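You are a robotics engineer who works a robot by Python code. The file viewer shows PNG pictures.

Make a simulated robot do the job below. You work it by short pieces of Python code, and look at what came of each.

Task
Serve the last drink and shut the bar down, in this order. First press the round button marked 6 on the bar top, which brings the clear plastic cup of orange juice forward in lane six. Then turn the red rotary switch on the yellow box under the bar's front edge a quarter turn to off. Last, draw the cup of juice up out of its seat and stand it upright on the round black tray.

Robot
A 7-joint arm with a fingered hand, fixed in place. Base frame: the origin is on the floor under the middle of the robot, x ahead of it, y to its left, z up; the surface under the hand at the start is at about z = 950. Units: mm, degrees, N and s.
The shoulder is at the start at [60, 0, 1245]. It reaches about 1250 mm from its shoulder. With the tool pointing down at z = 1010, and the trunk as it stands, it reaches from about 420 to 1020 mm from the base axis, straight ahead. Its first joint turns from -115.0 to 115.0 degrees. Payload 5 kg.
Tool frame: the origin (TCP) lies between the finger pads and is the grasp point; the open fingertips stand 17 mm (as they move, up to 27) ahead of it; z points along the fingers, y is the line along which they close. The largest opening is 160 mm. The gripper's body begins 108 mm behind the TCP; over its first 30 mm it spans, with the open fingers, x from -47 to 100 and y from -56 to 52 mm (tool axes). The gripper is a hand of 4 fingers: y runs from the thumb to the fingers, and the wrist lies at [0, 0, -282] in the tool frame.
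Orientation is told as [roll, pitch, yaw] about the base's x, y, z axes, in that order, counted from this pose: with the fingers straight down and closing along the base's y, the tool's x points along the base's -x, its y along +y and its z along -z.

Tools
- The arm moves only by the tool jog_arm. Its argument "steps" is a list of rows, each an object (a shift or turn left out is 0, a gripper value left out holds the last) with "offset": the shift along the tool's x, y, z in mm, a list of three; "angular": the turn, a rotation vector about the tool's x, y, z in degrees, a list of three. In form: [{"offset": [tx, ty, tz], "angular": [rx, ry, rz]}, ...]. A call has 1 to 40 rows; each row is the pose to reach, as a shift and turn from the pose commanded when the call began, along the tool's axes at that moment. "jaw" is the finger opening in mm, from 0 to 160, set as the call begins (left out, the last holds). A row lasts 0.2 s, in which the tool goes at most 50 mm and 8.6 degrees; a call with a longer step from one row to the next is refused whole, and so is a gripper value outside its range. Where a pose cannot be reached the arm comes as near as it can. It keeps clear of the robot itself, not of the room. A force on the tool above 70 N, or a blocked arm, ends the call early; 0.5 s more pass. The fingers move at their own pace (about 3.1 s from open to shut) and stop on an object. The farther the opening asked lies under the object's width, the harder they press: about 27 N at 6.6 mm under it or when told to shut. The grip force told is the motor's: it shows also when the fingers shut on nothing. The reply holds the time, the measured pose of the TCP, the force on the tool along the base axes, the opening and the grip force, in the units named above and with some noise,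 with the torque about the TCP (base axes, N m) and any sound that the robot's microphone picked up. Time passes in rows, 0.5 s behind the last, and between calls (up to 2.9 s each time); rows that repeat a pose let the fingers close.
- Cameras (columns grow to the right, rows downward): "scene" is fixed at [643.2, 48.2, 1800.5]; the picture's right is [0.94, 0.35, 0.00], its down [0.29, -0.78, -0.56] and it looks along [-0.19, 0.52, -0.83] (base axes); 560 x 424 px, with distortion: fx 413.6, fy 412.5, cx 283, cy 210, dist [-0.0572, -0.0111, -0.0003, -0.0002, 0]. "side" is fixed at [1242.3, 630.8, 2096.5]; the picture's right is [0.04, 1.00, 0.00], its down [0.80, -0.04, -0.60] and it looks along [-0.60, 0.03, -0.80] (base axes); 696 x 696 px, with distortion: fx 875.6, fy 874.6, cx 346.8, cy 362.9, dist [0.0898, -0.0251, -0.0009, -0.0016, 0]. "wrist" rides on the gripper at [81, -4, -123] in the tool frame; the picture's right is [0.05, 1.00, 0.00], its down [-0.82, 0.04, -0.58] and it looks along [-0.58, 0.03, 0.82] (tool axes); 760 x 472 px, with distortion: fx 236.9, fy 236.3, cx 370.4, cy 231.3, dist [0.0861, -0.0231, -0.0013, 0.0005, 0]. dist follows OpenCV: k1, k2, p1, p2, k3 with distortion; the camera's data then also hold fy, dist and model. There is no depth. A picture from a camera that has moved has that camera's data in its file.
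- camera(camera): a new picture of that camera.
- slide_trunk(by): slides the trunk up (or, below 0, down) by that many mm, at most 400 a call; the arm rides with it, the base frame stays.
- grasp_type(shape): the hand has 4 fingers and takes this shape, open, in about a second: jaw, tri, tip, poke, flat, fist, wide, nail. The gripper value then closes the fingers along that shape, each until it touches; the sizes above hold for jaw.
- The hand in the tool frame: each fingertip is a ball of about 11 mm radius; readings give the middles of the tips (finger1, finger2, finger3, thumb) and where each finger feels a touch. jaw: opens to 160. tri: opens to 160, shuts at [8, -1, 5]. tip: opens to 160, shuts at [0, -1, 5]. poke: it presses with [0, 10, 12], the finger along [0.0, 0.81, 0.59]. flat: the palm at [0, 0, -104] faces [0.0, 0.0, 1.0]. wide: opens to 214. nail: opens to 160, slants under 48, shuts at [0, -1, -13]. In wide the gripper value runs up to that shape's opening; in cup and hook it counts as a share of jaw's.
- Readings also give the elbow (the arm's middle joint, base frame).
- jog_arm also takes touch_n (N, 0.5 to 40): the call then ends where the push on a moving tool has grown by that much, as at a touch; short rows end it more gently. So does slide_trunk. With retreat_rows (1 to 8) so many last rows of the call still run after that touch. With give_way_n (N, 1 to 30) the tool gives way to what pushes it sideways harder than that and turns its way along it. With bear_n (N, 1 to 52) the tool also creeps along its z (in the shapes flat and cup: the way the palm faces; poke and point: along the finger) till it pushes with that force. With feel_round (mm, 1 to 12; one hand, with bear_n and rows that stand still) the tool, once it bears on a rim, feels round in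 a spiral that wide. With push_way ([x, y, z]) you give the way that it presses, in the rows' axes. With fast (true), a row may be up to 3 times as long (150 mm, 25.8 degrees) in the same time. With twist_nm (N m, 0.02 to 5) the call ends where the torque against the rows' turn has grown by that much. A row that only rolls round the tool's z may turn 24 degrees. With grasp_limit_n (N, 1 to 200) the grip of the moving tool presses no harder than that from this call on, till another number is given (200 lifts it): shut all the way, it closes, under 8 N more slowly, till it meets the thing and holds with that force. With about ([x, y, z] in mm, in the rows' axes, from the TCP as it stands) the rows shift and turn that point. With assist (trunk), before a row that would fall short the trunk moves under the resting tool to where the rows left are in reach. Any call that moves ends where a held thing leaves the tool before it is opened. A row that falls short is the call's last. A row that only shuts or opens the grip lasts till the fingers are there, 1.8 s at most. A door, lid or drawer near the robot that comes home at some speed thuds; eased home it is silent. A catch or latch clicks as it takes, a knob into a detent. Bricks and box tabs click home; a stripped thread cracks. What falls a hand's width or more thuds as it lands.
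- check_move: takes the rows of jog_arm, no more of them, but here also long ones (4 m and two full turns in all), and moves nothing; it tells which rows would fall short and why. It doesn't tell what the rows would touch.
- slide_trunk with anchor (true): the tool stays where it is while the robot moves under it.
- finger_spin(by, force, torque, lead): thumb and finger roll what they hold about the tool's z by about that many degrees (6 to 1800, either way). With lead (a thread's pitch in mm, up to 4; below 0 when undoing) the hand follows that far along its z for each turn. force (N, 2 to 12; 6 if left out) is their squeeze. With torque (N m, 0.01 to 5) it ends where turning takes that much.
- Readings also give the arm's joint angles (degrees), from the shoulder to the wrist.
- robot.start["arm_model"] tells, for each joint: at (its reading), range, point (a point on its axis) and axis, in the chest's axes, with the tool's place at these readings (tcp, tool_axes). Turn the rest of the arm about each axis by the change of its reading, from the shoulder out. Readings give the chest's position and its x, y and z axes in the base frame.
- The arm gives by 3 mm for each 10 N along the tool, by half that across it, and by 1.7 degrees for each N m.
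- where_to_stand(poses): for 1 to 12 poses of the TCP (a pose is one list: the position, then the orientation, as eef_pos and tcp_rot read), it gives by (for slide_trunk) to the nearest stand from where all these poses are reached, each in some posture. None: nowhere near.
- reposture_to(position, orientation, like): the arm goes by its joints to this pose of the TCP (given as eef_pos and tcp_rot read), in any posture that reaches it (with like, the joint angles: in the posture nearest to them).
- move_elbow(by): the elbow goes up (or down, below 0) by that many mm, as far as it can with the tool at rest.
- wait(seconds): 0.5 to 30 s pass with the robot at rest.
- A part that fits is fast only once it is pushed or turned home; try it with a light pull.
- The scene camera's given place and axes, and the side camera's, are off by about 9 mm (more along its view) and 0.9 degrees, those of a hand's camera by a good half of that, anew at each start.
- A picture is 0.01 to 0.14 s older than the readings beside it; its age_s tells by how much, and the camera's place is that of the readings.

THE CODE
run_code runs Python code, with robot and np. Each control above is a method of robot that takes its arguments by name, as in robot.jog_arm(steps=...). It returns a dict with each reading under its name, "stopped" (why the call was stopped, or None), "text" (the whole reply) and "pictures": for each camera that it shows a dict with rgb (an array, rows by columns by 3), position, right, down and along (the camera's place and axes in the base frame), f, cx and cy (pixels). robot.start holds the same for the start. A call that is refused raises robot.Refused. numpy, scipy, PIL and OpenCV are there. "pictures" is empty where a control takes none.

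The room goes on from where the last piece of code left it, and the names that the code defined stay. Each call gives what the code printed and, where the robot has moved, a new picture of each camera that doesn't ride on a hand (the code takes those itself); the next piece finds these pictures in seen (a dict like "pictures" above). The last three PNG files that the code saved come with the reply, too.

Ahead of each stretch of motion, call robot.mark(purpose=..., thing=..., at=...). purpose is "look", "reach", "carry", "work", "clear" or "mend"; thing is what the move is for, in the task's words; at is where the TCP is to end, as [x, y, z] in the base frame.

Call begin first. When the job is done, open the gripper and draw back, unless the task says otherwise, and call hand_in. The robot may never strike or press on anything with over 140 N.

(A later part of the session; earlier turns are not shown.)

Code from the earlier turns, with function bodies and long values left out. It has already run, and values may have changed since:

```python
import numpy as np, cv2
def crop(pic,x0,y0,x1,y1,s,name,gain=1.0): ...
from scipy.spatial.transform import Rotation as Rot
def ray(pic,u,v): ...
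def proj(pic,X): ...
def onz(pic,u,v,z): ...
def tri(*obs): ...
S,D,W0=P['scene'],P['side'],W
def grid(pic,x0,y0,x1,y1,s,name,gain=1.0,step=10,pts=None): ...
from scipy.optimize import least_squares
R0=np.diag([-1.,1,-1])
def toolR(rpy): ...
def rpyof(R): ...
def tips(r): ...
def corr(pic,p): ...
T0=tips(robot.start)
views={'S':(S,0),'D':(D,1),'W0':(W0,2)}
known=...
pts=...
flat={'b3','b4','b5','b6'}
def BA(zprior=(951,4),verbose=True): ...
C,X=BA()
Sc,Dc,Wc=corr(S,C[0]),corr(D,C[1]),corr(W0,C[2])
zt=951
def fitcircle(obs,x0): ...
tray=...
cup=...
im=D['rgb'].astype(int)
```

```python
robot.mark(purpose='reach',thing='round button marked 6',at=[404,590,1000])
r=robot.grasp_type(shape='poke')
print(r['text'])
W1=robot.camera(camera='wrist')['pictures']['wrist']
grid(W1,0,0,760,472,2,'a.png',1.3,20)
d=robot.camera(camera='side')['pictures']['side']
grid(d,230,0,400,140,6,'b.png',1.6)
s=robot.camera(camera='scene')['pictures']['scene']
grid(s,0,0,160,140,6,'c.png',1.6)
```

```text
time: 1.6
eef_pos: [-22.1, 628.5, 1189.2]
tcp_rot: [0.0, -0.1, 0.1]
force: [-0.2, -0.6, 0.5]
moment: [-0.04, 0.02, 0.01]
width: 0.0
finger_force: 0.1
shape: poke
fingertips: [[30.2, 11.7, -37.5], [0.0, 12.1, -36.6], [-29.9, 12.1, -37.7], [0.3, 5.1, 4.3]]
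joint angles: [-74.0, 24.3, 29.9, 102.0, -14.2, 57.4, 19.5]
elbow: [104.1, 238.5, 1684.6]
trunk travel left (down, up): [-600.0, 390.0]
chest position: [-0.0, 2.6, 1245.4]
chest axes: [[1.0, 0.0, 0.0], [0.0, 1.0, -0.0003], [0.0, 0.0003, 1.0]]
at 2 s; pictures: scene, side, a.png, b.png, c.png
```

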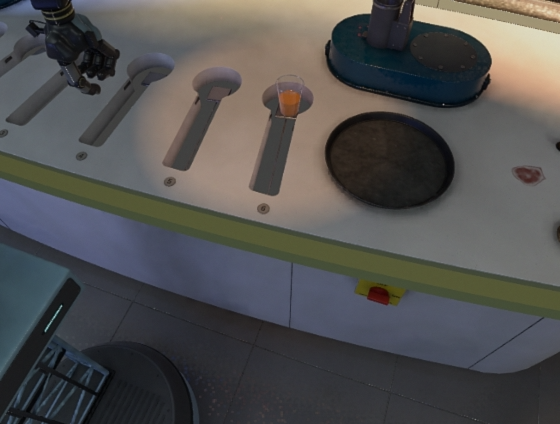

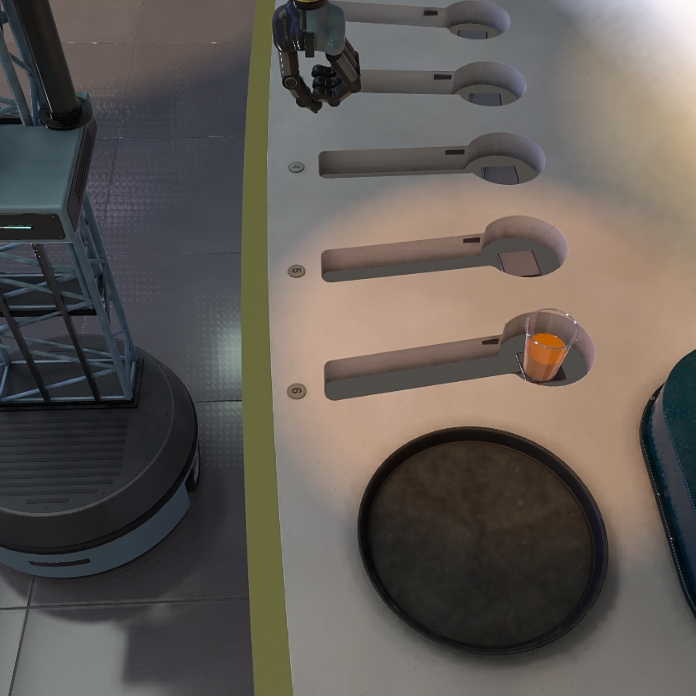

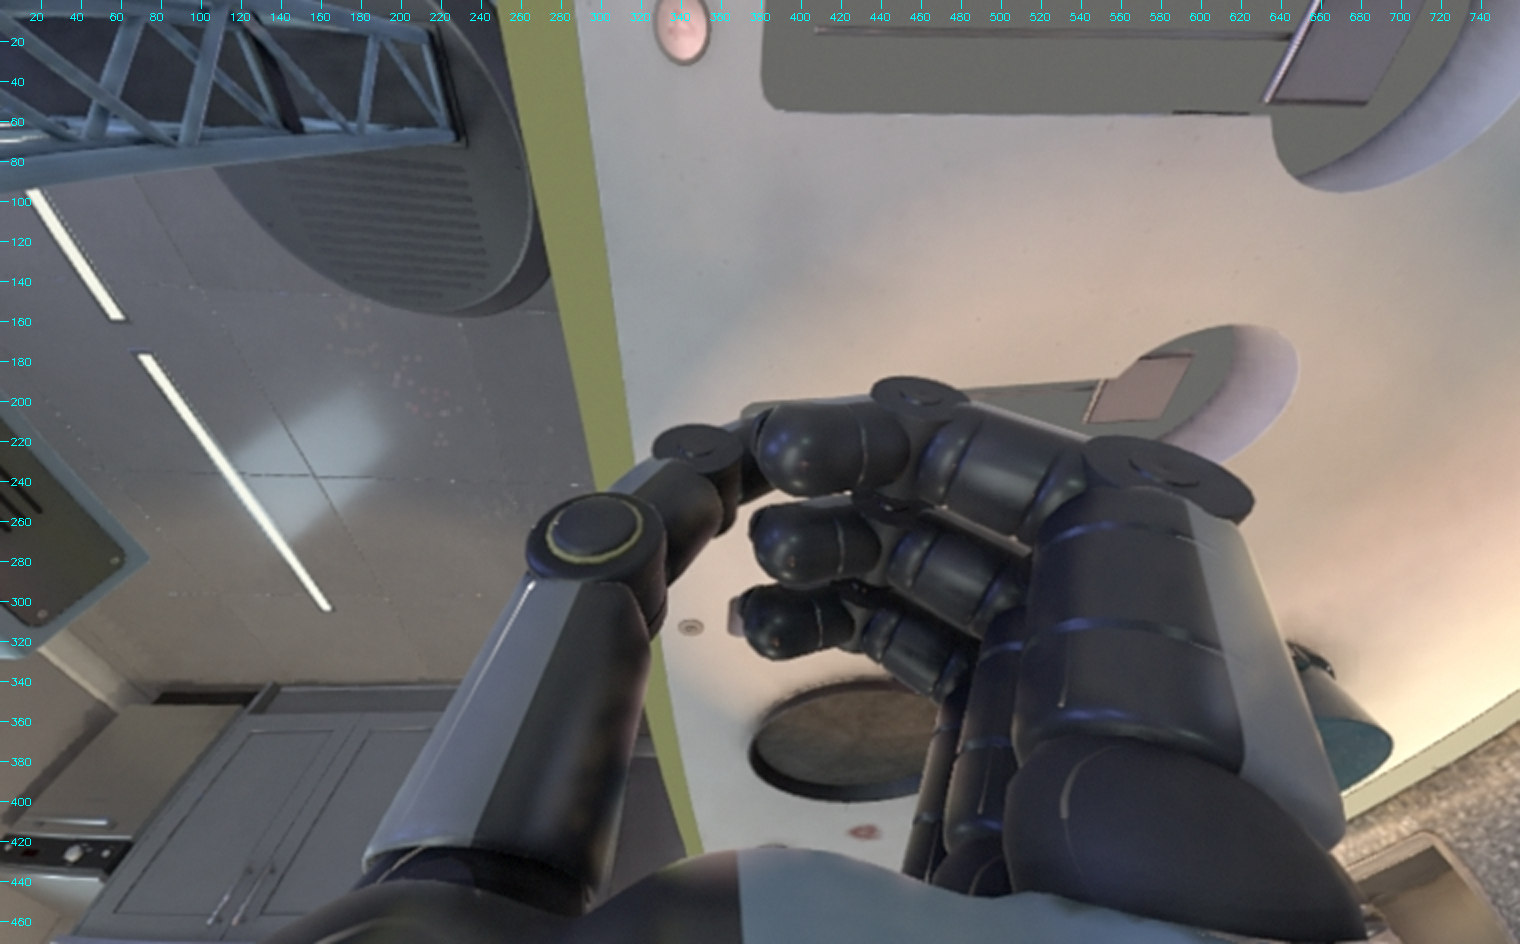

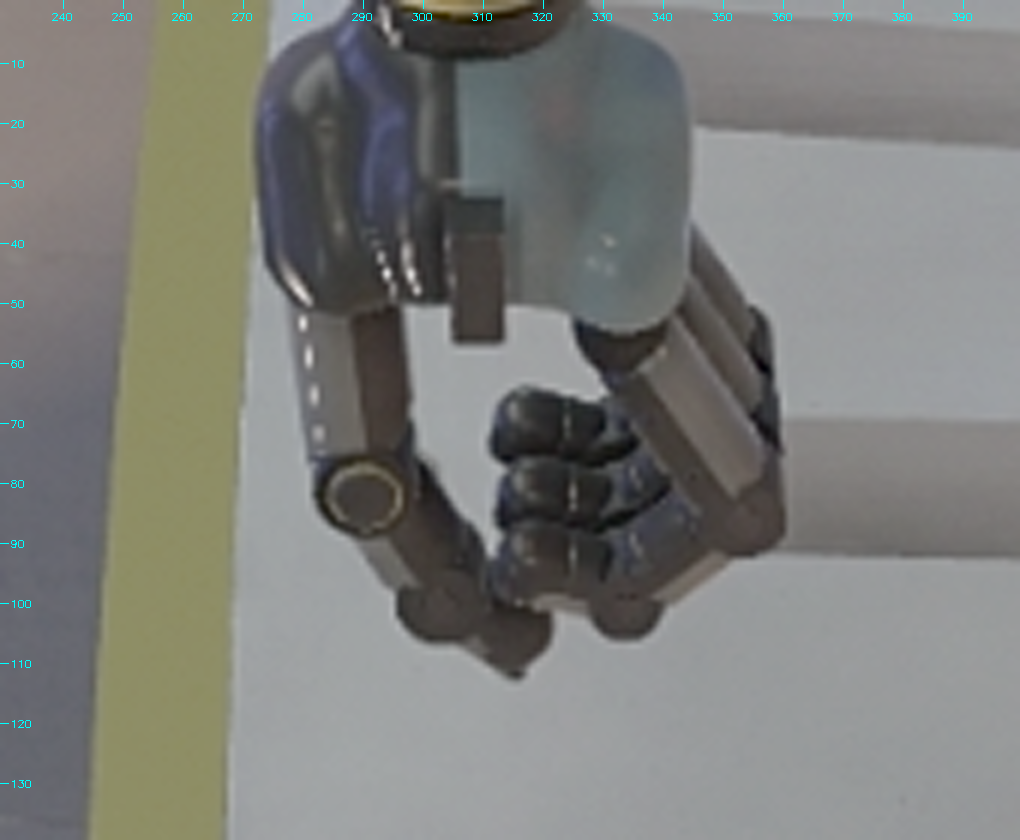

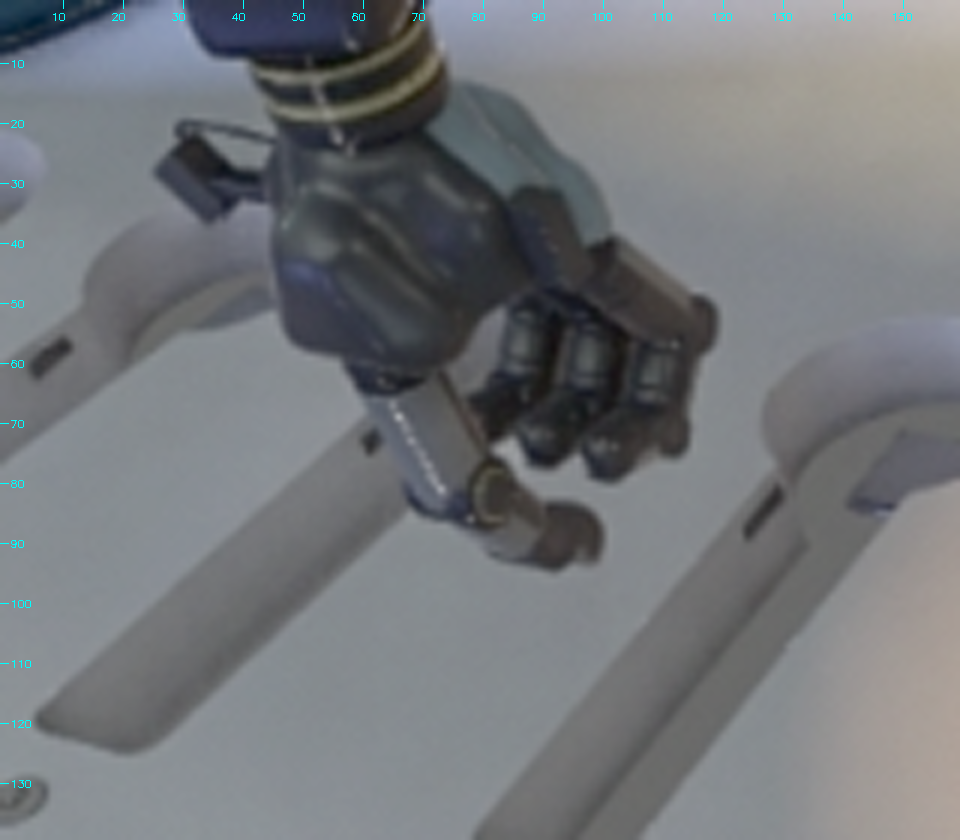

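```python
from scipy.spatial.transform import Slerp
from scipy.interpolate import CubicSpline, PchipInterpolator
last=r
def pose(r=None):
    r=r or last
    return np.array(r['eef_pos'],float),toolR(r['tcp_rot'])
def rows_from(poses,base=None):
    p0,Rb=base or pose()
    return [{'offset':[round(float(a),2) for a in Rb.T@(p-p0)],'angular':[round(float(a),3) for a in Rot.from_matrix(Rb.T@R).as_rotvec(degrees=True)]} for p,R in poses]
def path(wps,vmax=44,wmax=7.5,ramp=2.5,base=None,nmin=2):
    """smooth path through waypoints [(p,R)...]; returns list of poses, one per row"""
    p0,Rb=base or pose()
    ps=np.array([p0]+[np.array(p,float) for p,_ in wps]); Rs=Rot.from_matrix([Rb]+[R for _,R in wps])
    seg=[max(np.linalg.norm(ps[i+1]-ps[i])/vmax,np.degrees((Rs[i].inv()*Rs[i+1]).magnitude())/wmax,1e-3) for i in range(len(wps))]
    t=np.r_[0,np.cumsum(seg)]
    f=PchipInterpolator(t,ps) if len(t)>2 else (lambda x: ps[0]+np.outer(x/t[-1],ps[1]-ps[0]))
    sl=Slerp(t,Rs)
    tt=np.linspace(0,t[-1],600); pp=f(tt); RR=sl(tt)
    ds=np.maximum(np.linalg.norm(np.diff(pp,axis=0),axis=1)/vmax,np.degrees((RR[:-1].inv()*RR[1:]).magnitude())/wmax)
    s=np.r_[0,np.cumsum(ds)]; L=s[-1]
    n=nmin
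    while True:
        k=np.arange(n)+.5; w=np.minimum(1,np.minimum(k,n-k)/ramp)
        if w.sum()>=L: break
        n+=1
    sk=np.cumsum(w)/w.sum()*L; tk=np.clip(np.interp(sk,s,tt),0,t[-1])
    return list(zip(f(tk),sl(tk).as_matrix()))
def go(poses,show=True,**kw):
    global last
    last=robot.jog_arm(steps=rows_from(poses),**kw)
    if show: print(last['text'])
    return last
def chk(poses,base=None):
    r=robot.check_move(steps=rows_from(poses,base)); print(r['text']); return r
def wpic():
    return robot.camera(camera='wrist')['pictures']['wrist']
Rdown=toolR([0,0,0])
pl=path([([250,600,1125],Rdown),([404,585,1035],Rdown)])
print(len(pl)); print(np.array([p for p,_ in pl]).round())
c=chk(pl)
```

```text
13
[[ -13.  628. 1189.]
 [  12.  625. 1186.]
 [  55.  620. 1180.]
 [  98.  616. 1171.]
 [ 140.  611. 1161.]
 [ 181.  607. 1148.]
 [ 222.  603. 1135.]
 [ 263.  599. 1120.]
 [ 302.  595. 1102.]
 [ 340.  591. 1080.]
 [ 376.  588. 1055.]
 [ 397.  586. 1040.]
 [ 404.  585. 1035.]]
every row is in reach
fingertips at the last pose, as now bent (base frame): [[375.0, 595.0, 1073.0], [405.0, 596.0, 1072.0], [435.0, 595.0, 1073.0], [405.0, 588.0, 1031.0]]
at 2 s; pictures: scene, side
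```

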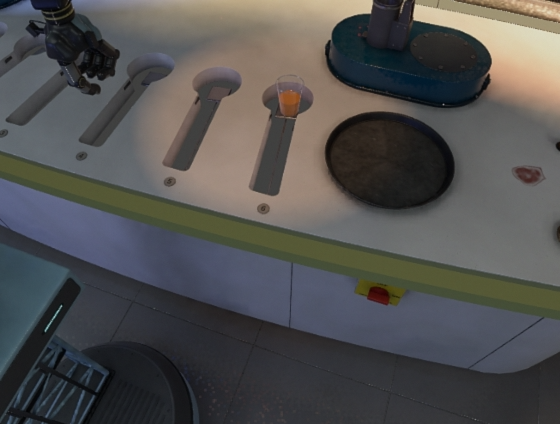

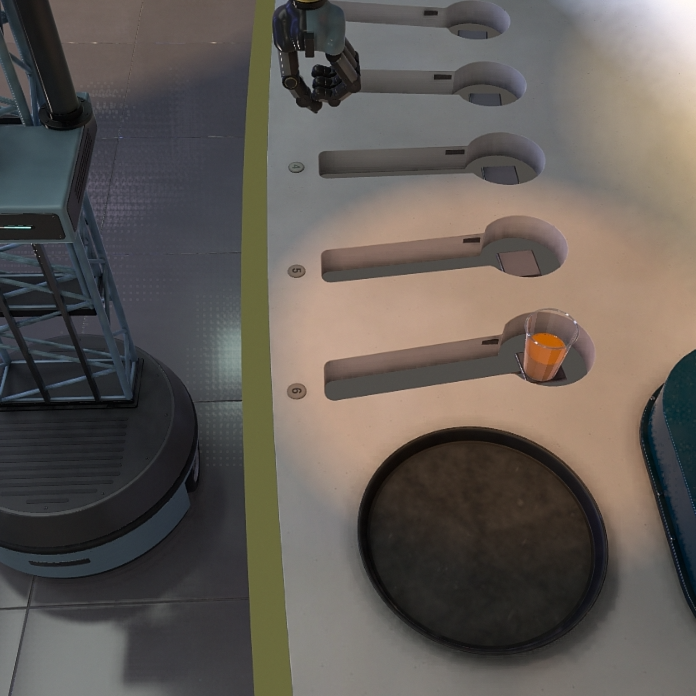

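```python
robot.mark(purpose='reach',thing='round button marked 6',at=[404,585,1035])
r=go(pl)
r2=r
W2=wpic(); S2=robot.camera(camera='scene')['pictures']['scene']; D2=robot.camera(camera='side')['pictures']['side']
W2c=corr(W2,C[2])
print(proj(W2c,X['b6']), proj(Sc,tips(r2)),proj(Dc,tips(r2)))
grid(W2,0,0,760,472,2,'a.png',1.3,20)
grid(D2,240,260,380,420,6,'b.png',1.6,pts=proj(Dc,tips(r2)))
grid(S2,200,100,330,230,7,'c.png',1.6,pts=proj(Sc,tips(r2)))
```

```text
time: 4.7
eef_pos: [405.3, 585.2, 1036.0]
tcp_rot: [0.0, 0.0, 0.1]
force: [0.6, 0.5, -0.1]
moment: [0.0, 0.01, 0.02]
width: 0.0
finger_force: 0.1
shape: poke
fingertips: [[29.2, 14.1, -39.0], [0.1, 13.5, -40.0], [-29.6, 14.0, -38.2], [-0.4, 0.1, 4.1]]
joint angles: [-43.7, 38.0, 21.5, 100.1, -18.5, 45.4, -15.8]
elbow: [295.1, 246.4, 1615.2]
joints allow a turn about the tool's z of: [240.0, -190.0]
trunk travel left (down, up): [-600.0, 390.0]
chest position: [0.1, 2.6, 1245.4]
chest axes: [[1.0, 0.0, -0.0001], [0.0, 1.0, -0.0003], [0.0001, 0.0003, 1.0]]
[[373.78571708 176.631353  ]] [[250.4548404  171.15042093]
 [262.23133991 174.24193453]
 [274.61497482 177.86451848]
 [261.22506589 190.38596759]] [[298.74927165 327.47049547]
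 [298.50125255 341.93594863]
 [299.06578394 358.27383252]
 [290.89280733 360.49375642]]
at 5 s; pictures: scene, side, a.png, b.png, c.png
```

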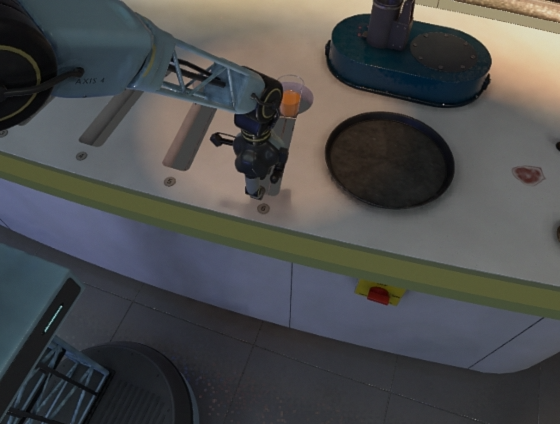

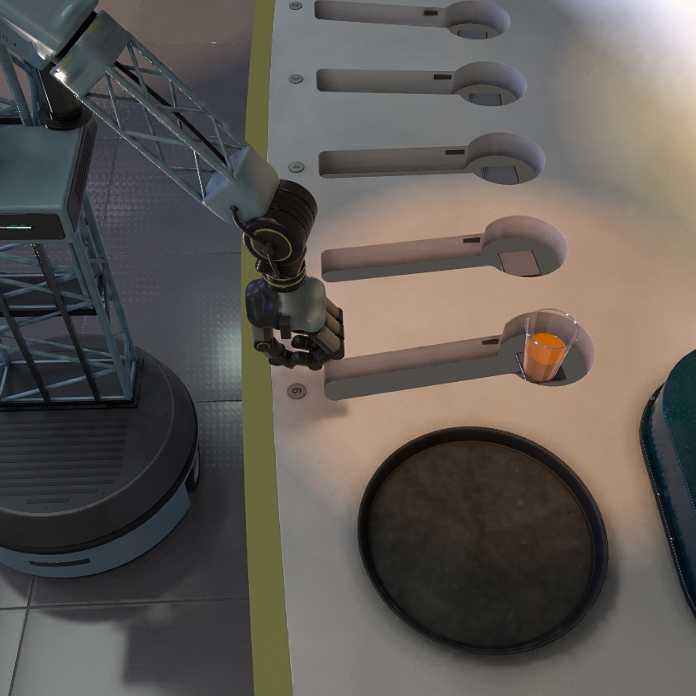

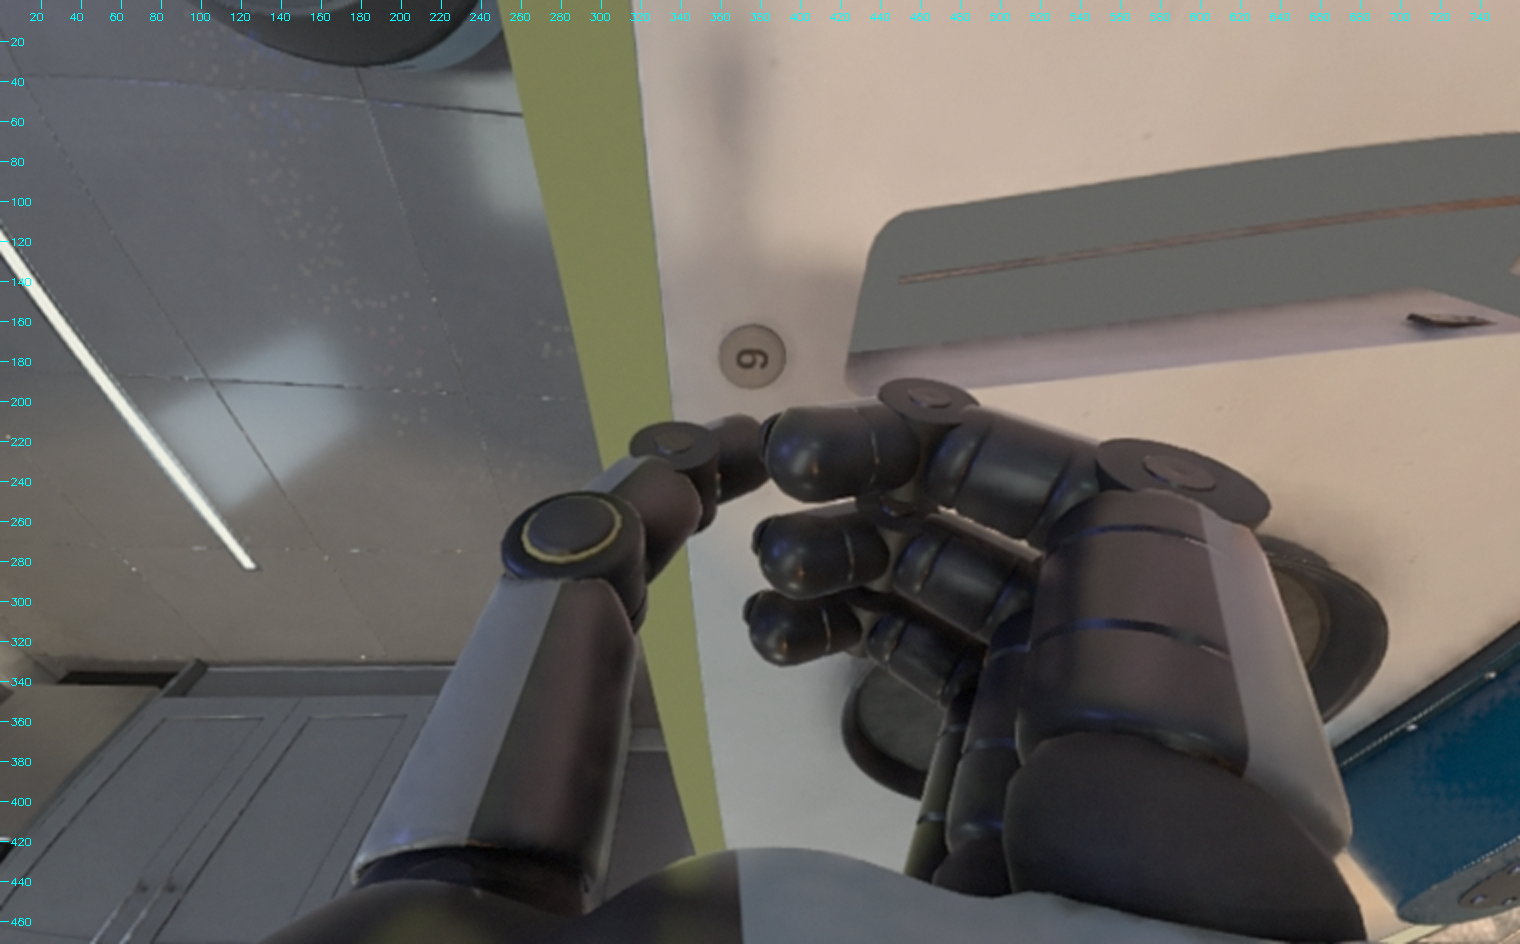

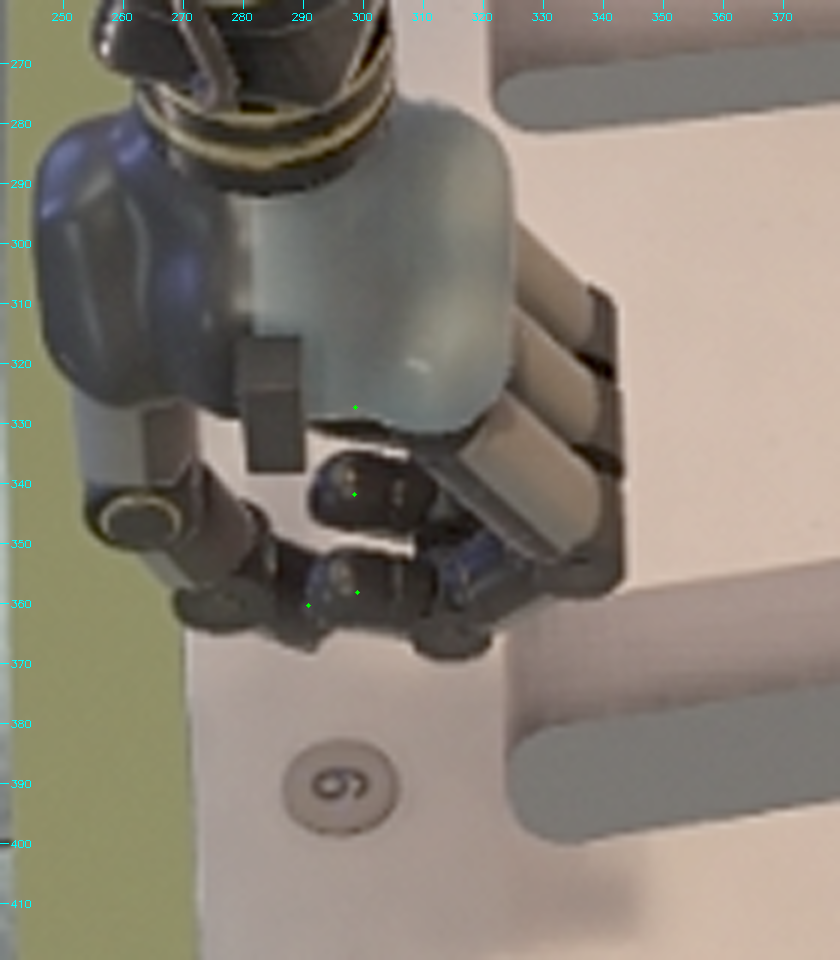

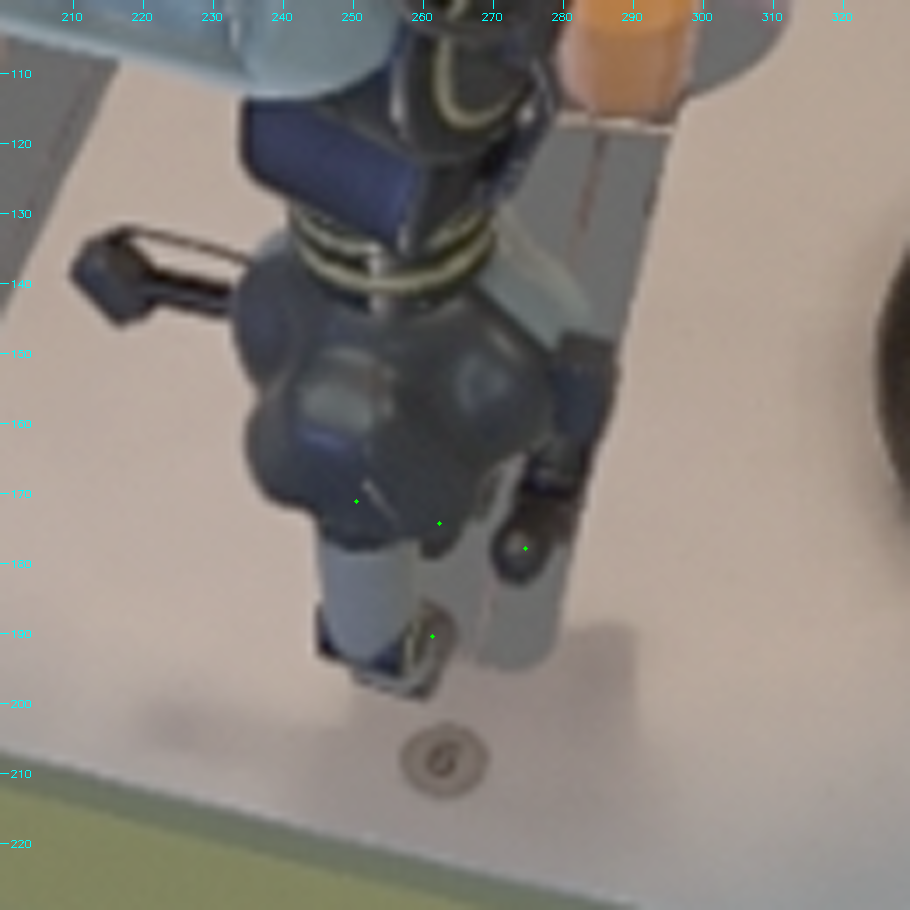

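```python
views['W2']=(W2,2); pts['b6'].append(('W2',375.8,177.8))
T2=tips(r2)
known+= [('D',T2[1],(298.3,341.5),1),('D',T2[2],(298.5,357.8),1),('S',T2[2],(274,178.3),1)]
C,X=BA()
Sc,Dc=corr(S,C[0]),corr(D,C[1])
b=X['b6']; bx,by=b[0]-0.4,b[1]-1
robot.mark(purpose='reach',thing='round button marked 6',at=[bx,by,975])
go(path([([bx,by,975],Rdown)],vmax=30,ramp=1.5))
robot.mark(purpose='work',thing='round button marked 6',at=[bx,by,964])
zs=np.arange(973,955,-2.0)
pl=[(np.array([bx,by,z]),Rdown) for z in zs]
e=pl[-1][0]
pl+=[(e+np.array(d,float),Rdown) for d in [(0,0,12),(0,-6,36),(6,-28,58),(18,-58,70),(28,-78,73)]]
r=go(pl,touch_n=10,retreat_rows=5)
```

```text
cost 18.814112043896884 zt 950.9499508088 1.4022427927679744
[[ 4.22 -4.3  -6.41 -0.44 -0.66 -0.98]
 [ 2.44 -6.53  3.69 -0.52 -0.09  0.51]
 [-0.24 -5.94 -4.54  0.54 -0.44 -0.09]]
b3 [-434.4  593.2  951. ] [2.9 1.7 1.5]
b4 [-141.4  592.   951.1] [1.7 1.1 1.5]
b5 [139.5 591.9 950.8] [1.2 1.  1.4]
b6 [405.5 591.9 951. ] [0.9 0.9 1.4]
rim [ 335.6 1006.3 1007.9] [3.5 2.9 4.4]
juice [ 334.3 1008.3  953.7] [3.6 3.  4.8]
pit6 [ 330.3 1011.6  949.6] [2.5 2.4 2.3]
sled6 [299.1 971.3 897.9] [3.8 2.9 5.1]
sens6 [302.6 920.5 937.4] [3.5 2.6 4.7]
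stain [1049.   935.9  950.1] [4.6 4.  2.3]
time: 6.0
eef_pos: [405.4, 589.0, 971.9]
tcp_rot: [0.0, 0.0, 0.1]
force: [-0.4, 0.8, -0.2]
moment: [0.03, -0.02, 0.02]
width: 0.0
finger_force: 0.0
shape: poke
fingertips: [[29.2, 14.1, -39.0], [0.1, 13.5, -40.0], [-29.6, 14.0, -38.2], [-0.4, 0.1, 4.1]]
joint angles: [-45.4, 43.3, 19.4, 100.1, -20.7, 40.2, -14.1]
elbow: [311.6, 273.8, 1581.1]
joints allow a turn about the tool's z of: [240.0, -190.0]
trunk travel left (down, up): [-600.0, 390.0]
chest position: [-0.0, 2.6, 1245.4]
chest axes: [[1.0, 0.0, 0.0], [0.0, 1.0, -0.0003], [0.0, 0.0003, 1.0]]
time: 9.9
eef_pos: [431.0, 511.1, 1040.5]
tcp_rot: [0.1, 0.2, -0.5]
force: [-0.7, 0.0, -0.9]
moment: [0.01, 0.01, -0.01]
width: 0.0
finger_force: 0.0
shape: poke
fingertips: [[29.2, 14.1, -39.0], [0.1, 13.5, -40.0], [-29.6, 14.0, -38.2], [-0.4, 0.1, 4.1]]
joint angles: [-36.8, 33.7, 21.9, 107.8, -17.8, 41.8, -20.8]
elbow: [299.0, 198.2, 1634.8]
joints allow a turn about the tool's z of: [250.0, -190.0]
a touch in row 8; it went on from row 10
trunk travel left (down, up): [-600.0, 390.0]
chest position: [0.2, 2.5, 1245.4]
chest axes: [[1.0, 0.0001, -0.0002], [-0.0001, 1.0, -0.0002], [0.0002, 0.0002, 1.0]]
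heard: click
at 10 s; pictures: scene, side
```

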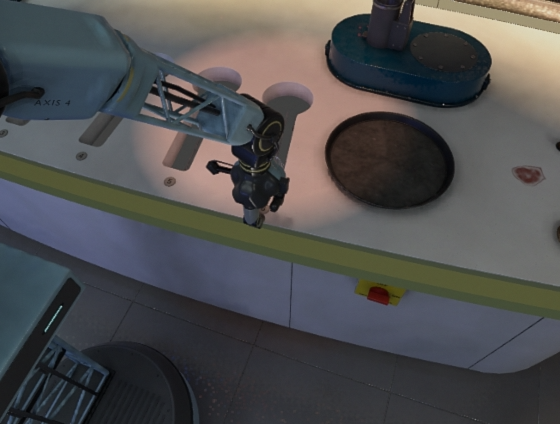

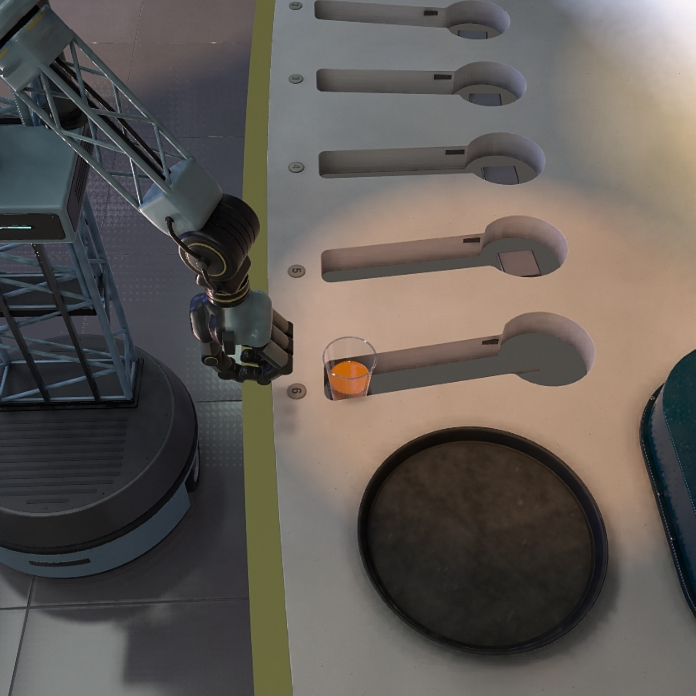

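```python
r3=last
W3=wpic(); D3=robot.camera(camera='side')['pictures']['side']
grid(W3,0,0,760,472,2,'a.png',1.2,20)
grid(seen['side'],300,320,410,415,9,'b.png',1.3,5)
grid(D3,300,320,410,415,9,'c.png',1.3,5)
print(W3['position'],onz(Dc,349,356,1007))
```

```text
[ 351.5  506.6 1163.4] [ 381.27652887  676.96662175 1007.        ]
at 10 s; pictures: a.png, b.png, c.png
```

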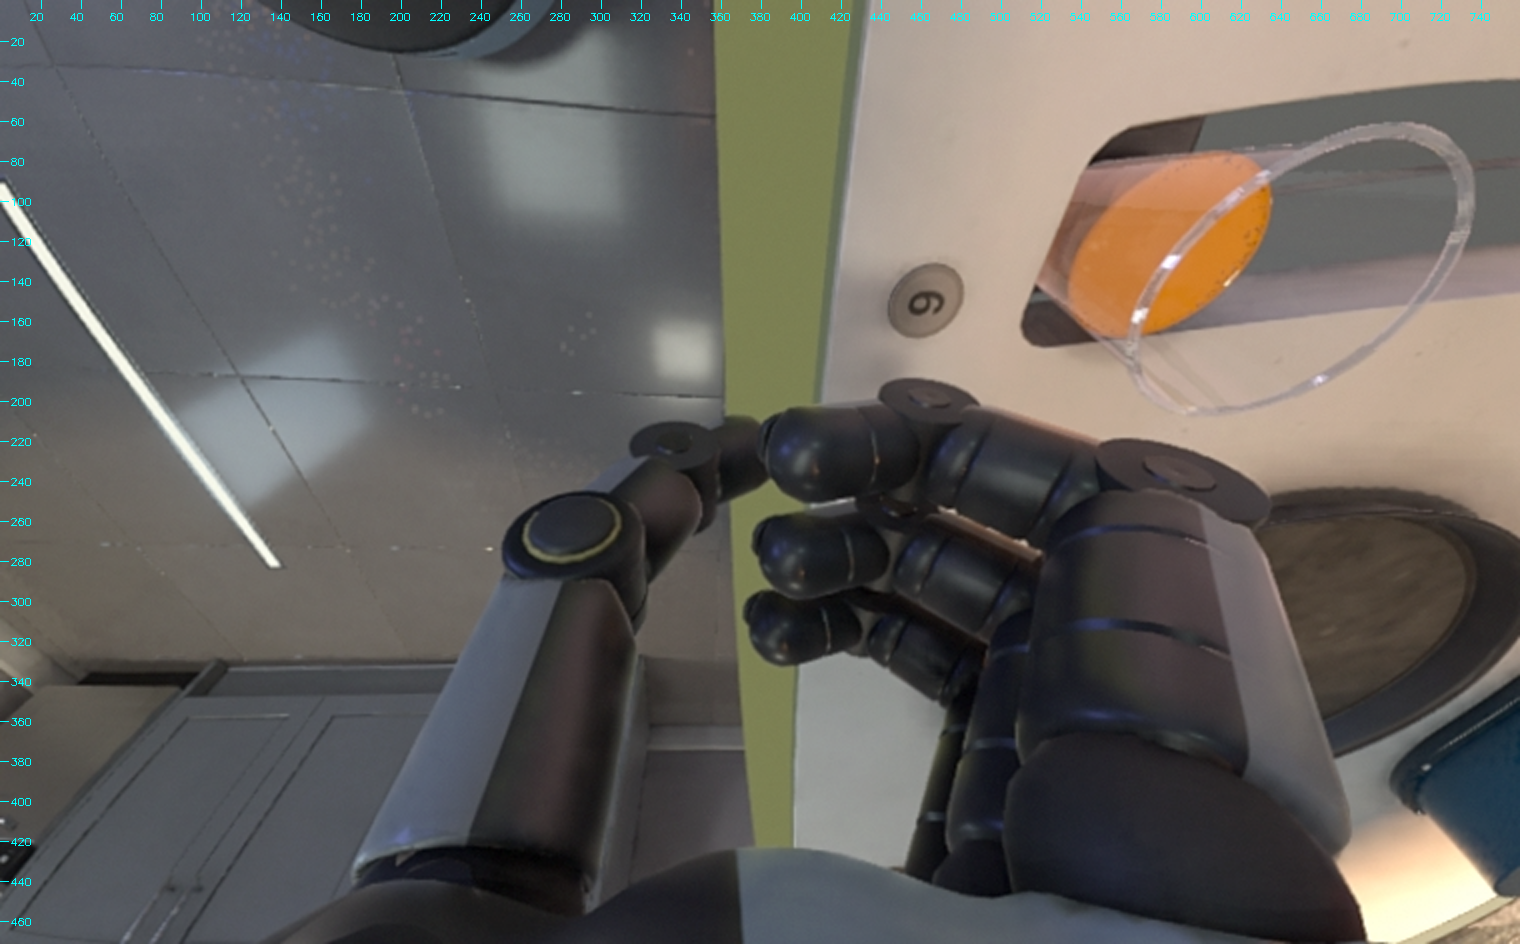

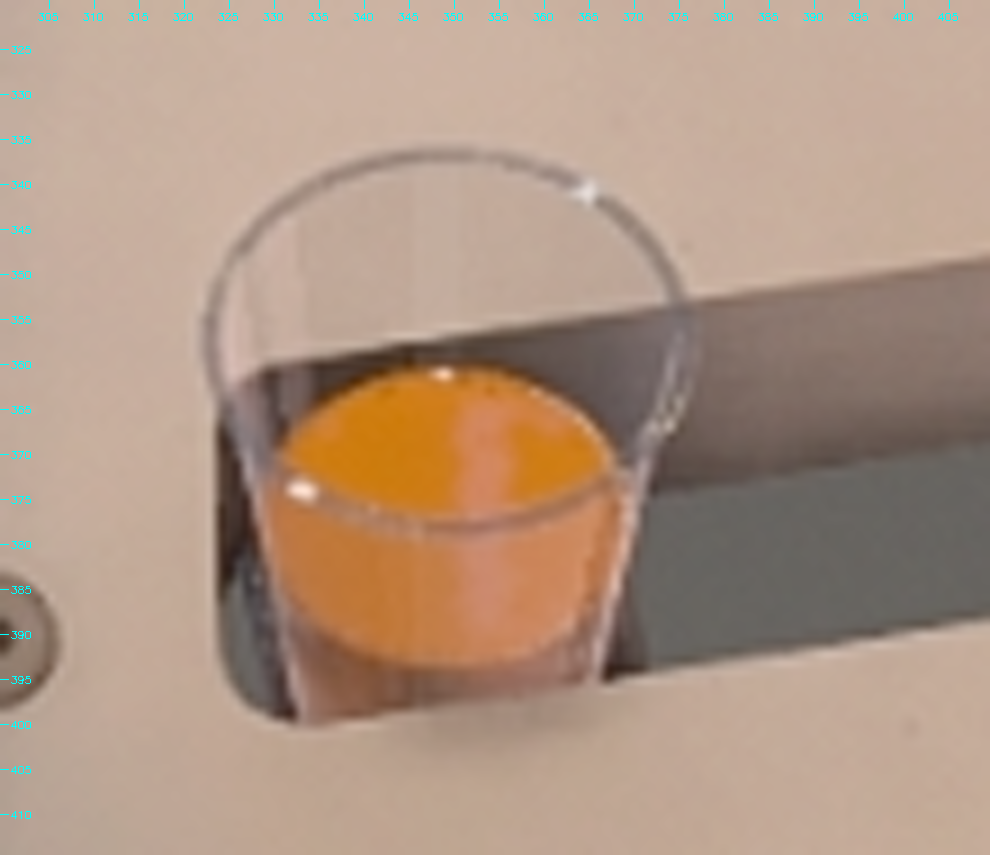

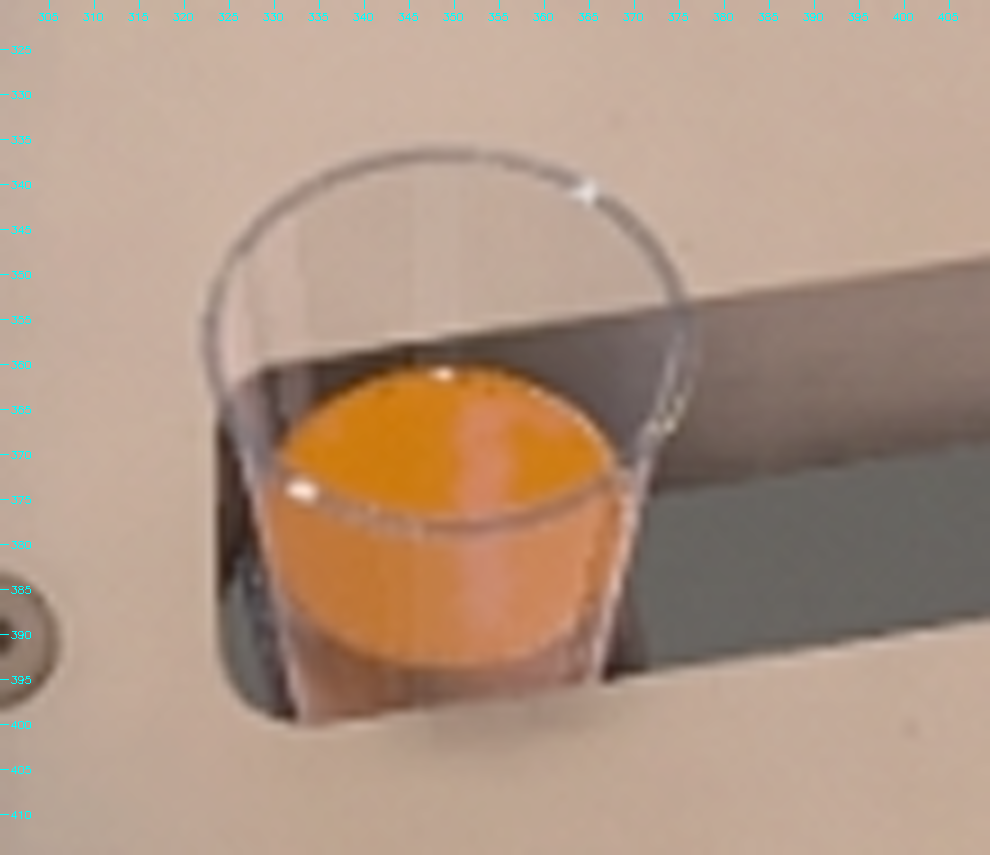

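```python
views['W3']=(W3,2); pts['b6'].append(('W3',462.3,149.5))
C,X=BA(verbose=False); print(C.round(2),X['b6'])
Sc,Dc=corr(S,C[0]),corr(D,C[1]); W3c=corr(W3,C[2])
h=lambda L:[(a/2-.5,b/2-.5) for a,b in L]
g=lambda L:[(300+a/9-.5,320+b/9-.5) for a,b in L]
rimW=h([(1170,262),(1138,314),(1136,375),(1200,411),(1319,380),(1410,312),(1466,200),(1400,130),(1300,158),(1225,205)])
rimD=g([(210,330),(260,225),(445,153),(585,192),(687,320),(660,428),(460,528),(302,489)])
print('rim',fitcircle([(W3c,rimW),(Dc,rimD)],[381,677,1007,42]))
jW=h([(1070,275),(1130,337),(1227,283),(1271,200),(1215,151),(1120,195)]); jD=g([(275,510),(445,366),(620,510),(450,668)])
print('juice',fitcircle([(W3c,jW),(Dc,jD)],[381,677,951,32]))
print('slot',[onz(W3c,u,v,951).round() for u,v in h([(1022,325),(1040,347),(1090,165),(1130,128),(1300,326),(1300,99),(1500,295),(1500,79)])])
print('edge',[onz(W3c,u,v,951).round() for u,v in h([(866,10),(822,390),(797,700),(795,840)])],[onz(W3c,u,v,930).round() for u,v in h([(714,10),(722,390),(742,700),(753,840)])])
# cabinet front from the scene picture
for z in (0,60,100): print(z,[onz(Sc,u,v,z).round() for u,v in [(289.5,327),(395,354),(468,368)]])
print('ledge',[[onz(Sc,u,v,z).round() for u,v in [(380,276)]] for z in (951,935,920)],[[onz(Sc,u,v,z).round() for u,v in [(380,283)]] for z in (920,900,880)])
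def Rsw(yaw=0,roll=0,pitchdown=0):
    # tool z toward +y, fingers on top, camera on the -x side
    return Rot.from_euler('z',yaw,degrees=True).as_matrix()@Rot.from_euler('x',90-pitchdown,degrees=True).as_matrix()@R0@Rot.from_euler('z',roll,degrees=True).as_matrix()
for p,R in [([750,430,760],Rsw()),([745,530,750],Rsw(4)),([745,530,750],Rsw(4,-90))]:
    print(p,rpyof(R).round())
    chk([(np.array(p,float),R)])
print(robot.where_to_stand(poses=[[750,430,760,*rpyof(Rsw())],[745,530,750,*rpyof(Rsw(4))],[745,530,750,*rpyof(Rsw(4,-85))]]))
```

```text
[[ 4.14 -4.33 -6.3  -0.42 -0.64 -1.02]
 [ 1.94 -6.28  3.6  -0.53 -0.11  0.47]
 [-0.65 -5.85 -5.08  0.45 -0.5  -0.26]] [405.07125422 591.62241929 950.28143162]
rim (array([ 384.3,  677.3, 1008.1,   41.6]), np.float64(0.7))
juice (array([383.7, 677.3, 955.1,  33.2]), np.float64(2.2))
slot [array([414., 637., 951.]), array([424., 649., 951.]), array([355., 637., 951.]), array([344., 645., 951.]), array([412., 755., 951.]), array([335., 698., 951.]), array([396., 830., 951.]), array([325., 766., 951.])]
edge [array([317., 546., 951.]), array([449., 552., 951.]), array([737., 572., 951.]), array([1036.,  602.,  951.])] [array([317., 497., 930.]), array([462., 503., 930.]), array([778., 528., 930.]), array([1106.,  558.,  930.])]
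0 [array([476., 627.,   0.]), array([946., 660.,   0.]), array([1257.,  699.,    0.])]
60 [array([482., 608.,  60.]), array([936., 640.,  60.]), array([1237.,  678.,   60.])]
100 [array([486., 595., 100.]), array([929., 626., 100.]), array([1223.,  663.,  100.])]
ledge [[array([723., 502., 951.])], [array([724., 511., 935.])], [array([725., 519., 920.])]] [[array([729., 501., 920.])], [array([731., 511., 900.])], [array([733., 521., 880.])]]
[750, 430, 760] [90.  0.  0.]
every row is in reach
fingertips at the last pose, as now bent (base frame): [[722.0, 393.0, 776.0], [752.0, 393.0, 776.0], [782.0, 394.0, 776.0], [752.0, 436.0, 762.0]]
[745, 530, 750] [90.  0.  4.]
every row is in reach
fingertips at the last pose, as now bent (base frame): [[719.0, 491.0, 766.0], [749.0, 493.0, 766.0], [779.0, 496.0, 766.0], [746.0, 536.0, 752.0]]
solution.py:74: UserWarning: Gimbal lock detected. Setting third angle to zero since it is not possible to uniquely determine all angles.
[745, 530, 750] [ 94. -90.   0.]
every row is in reach
fingertips at the last pose, as now bent (base frame): [[736.0, 492.0, 722.0], [736.0, 492.0, 752.0], [735.0, 493.0, 782.0], [746.0, 536.0, 752.0]]
{'stopped': None, 'text': 'by: -300.0', 'by': -300.0, 'pictures': {}}
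at 10 s; pictures: scene, side
```

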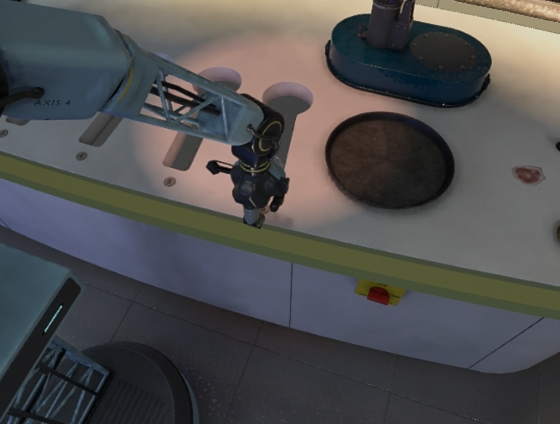

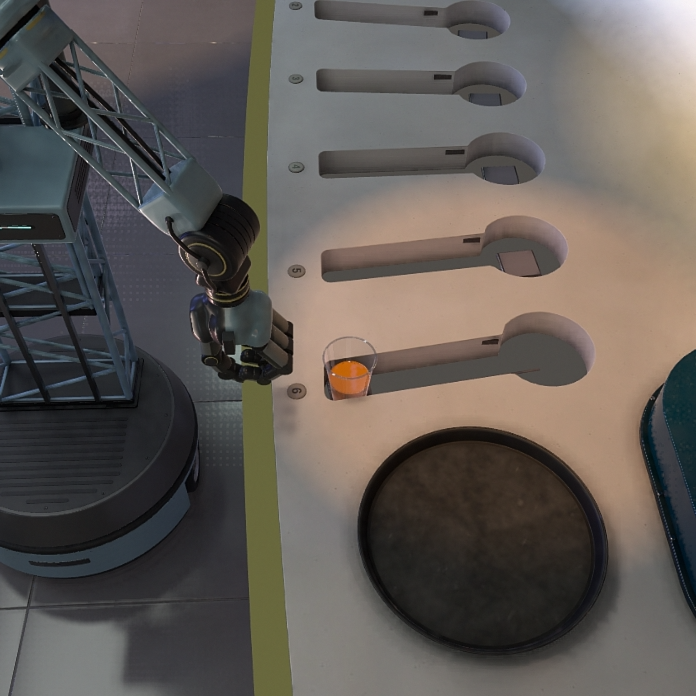

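```python
AM=robot.start['arm_model']
def fk(q,chest=np.array([0,2.6,1245.4])):
    R=np.eye(3);t=np.zeros(3);P_=[]
    for a0,qi,pt,ax in zip(AM['at'],q,AM['point'],AM['axis']):
        pt=np.array(pt);ax=np.array(ax)/np.linalg.norm(ax)
        P_.append(R@pt+t+chest)
        Ri=Rot.from_rotvec(ax*np.radians(qi-a0)).as_matrix()
        t=t+R@(pt-Ri@pt);R=R@Ri
    return R@np.array(AM['tcp'])+t+chest,R@np.array(AM['tool_axes']).T,np.array(P_)
print(fk(last['joint angles'])[0],last['eef_pos'])
def ik_track(poses,q0):
    q=np.array(q0,float);out=[]
    for p,R in poses:
        qp=q.copy()
        def res(x):
            a,B,_=fk(x); return np.r_[a-p,5*Rot.from_matrix(B@R.T).as_rotvec(degrees=True),0.05*(x-qp)]
        q=least_squares(res,q,bounds=np.array(AM['range']).T).x; out.append(q)
    return np.array(out)
pl=path([([540,415,1000],Rsw(1.5,0,58)),([700,385,830],Rsw(3.5,0,16)),([752,420,750],Rsw(4.5))])
full=pl+[(np.array([745,540,745.]),Rsw(4.5))]+[(np.array([745,540,745.]),Rsw(4.5,-a)) for a in (30,60,95)]
Q=ik_track(full,last['joint angles'])
for (p,R),q in zip(full,Q): print(p.round(),q.round(),fk(q)[2][3].round(),fk(q)[2][5].round())
chk(full)
for p,R in [([750,430,760],Rsw()),([745,530,750],Rsw(4)),([745,530,750],Rsw(4,-85))]:
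    print(robot.where_to_stand(poses=[[*p,*rpyof(R)]])['by'])
```

```text
[ 432.28496276  512.527249   1041.35690168] [431.0, 511.1, 1040.5]
[ 436.  505. 1040.] [-35.  33.  22. 109. -17.  40. -22.] [ 301.  192. 1642.] [ 437.  498. 1322.]
[ 450.  488. 1038.] [-30.  32.  25. 113. -16.  34. -27.] [ 310.  166. 1648.] [ 451.  459. 1318.]
[ 475.  461. 1031.] [-19.  32.  30. 117. -13.  26. -35.] [ 334.  120. 1648.] [ 476.  397. 1305.]
[ 500.  438. 1021.] [ -7.  35.  37. 120. -12.  19. -43.] [ 371.   66. 1634.] [ 502.  339. 1284.]
[ 525.  421. 1008.] [  5.  41.  45. 121. -13.  14. -50.] [ 412.    4. 1602.] [ 528.  290. 1257.]
[552. 411. 993.] [ 14.  49.  51. 120. -15.  11. -56.] [ 452.  -60. 1551.] [ 556.  249. 1223.]
[580. 403. 971.] [ 21.  59.  55. 118. -18.  10. -63.] [ 485. -124. 1479.] [ 587.  213. 1179.]
[609. 396. 942.] [ 27.  71.  59. 114. -21.  12. -70.] [ 504. -182. 1387.] [ 618.  182. 1124.]
[637. 391. 910.] [ 31.  83.  62. 108. -24.  16. -77.] [ 505. -225. 1285.] [ 648.  155. 1064.]
[664. 387. 877.] [ 35.  95.  66. 101. -25.  22. -85.] [ 491. -247. 1185.] [ 677.  135. 1001.]
[690. 385. 843.] [ 36. 106.  70.  93. -24.  29. -94.] [ 468. -245. 1092.] [706. 119. 935.]
[715. 389. 810.] [  35.  116.   75.   82.  -23.   38. -102.] [ 448. -219. 1018.] [733. 113. 867.]
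[736. 404. 776.] [  30.  123.   81.   70.  -20.   47. -110.] [ 439. -169.  966.] [757. 125. 801.]
[748. 416. 757.] [  26.  127.   85.   62.  -17.   53. -115.] [ 437. -131.  944.] [770. 135. 763.]
[752. 420. 750.] [  24.  128.   86.   59.  -16.   55. -116.] [ 438. -117.  938.] [774. 139. 750.]
[745. 540. 745.] [  10.  128.   92.   51.  -13.   51. -118.] [454. -23. 938.] [767. 259. 745.]
[745. 540. 745.] [  10.  131.   97.   51.  -20.   52. -145.] [445. -20. 925.] [767. 259. 745.]
[745. 540. 745.] [   9.  133.  103.   51.  -28.   53. -172.] [432. -14. 911.] [767. 259. 745.]
[745. 540. 745.] [  -1.  151.  147.   68.  -85.   61. -172.] [333.  30. 826.] [735. 258. 804.]
would fall short: row 18, 19 (row 18: the arm would meet the robot's body; short by 1.0 mm and 32.0 degrees; another posture of the arm reaches the last pose; with assist the robot looks for a place from which the rows are in reach)
fingertips at the last pose, as now bent (base frame): [[739.0, 503.0, 716.0], [736.0, 501.0, 745.0], [733.0, 502.0, 775.0], [746.0, 546.0, 747.0]]
-200.0
-300.0
-300.0
at 10 s; pictures: scene, side
```

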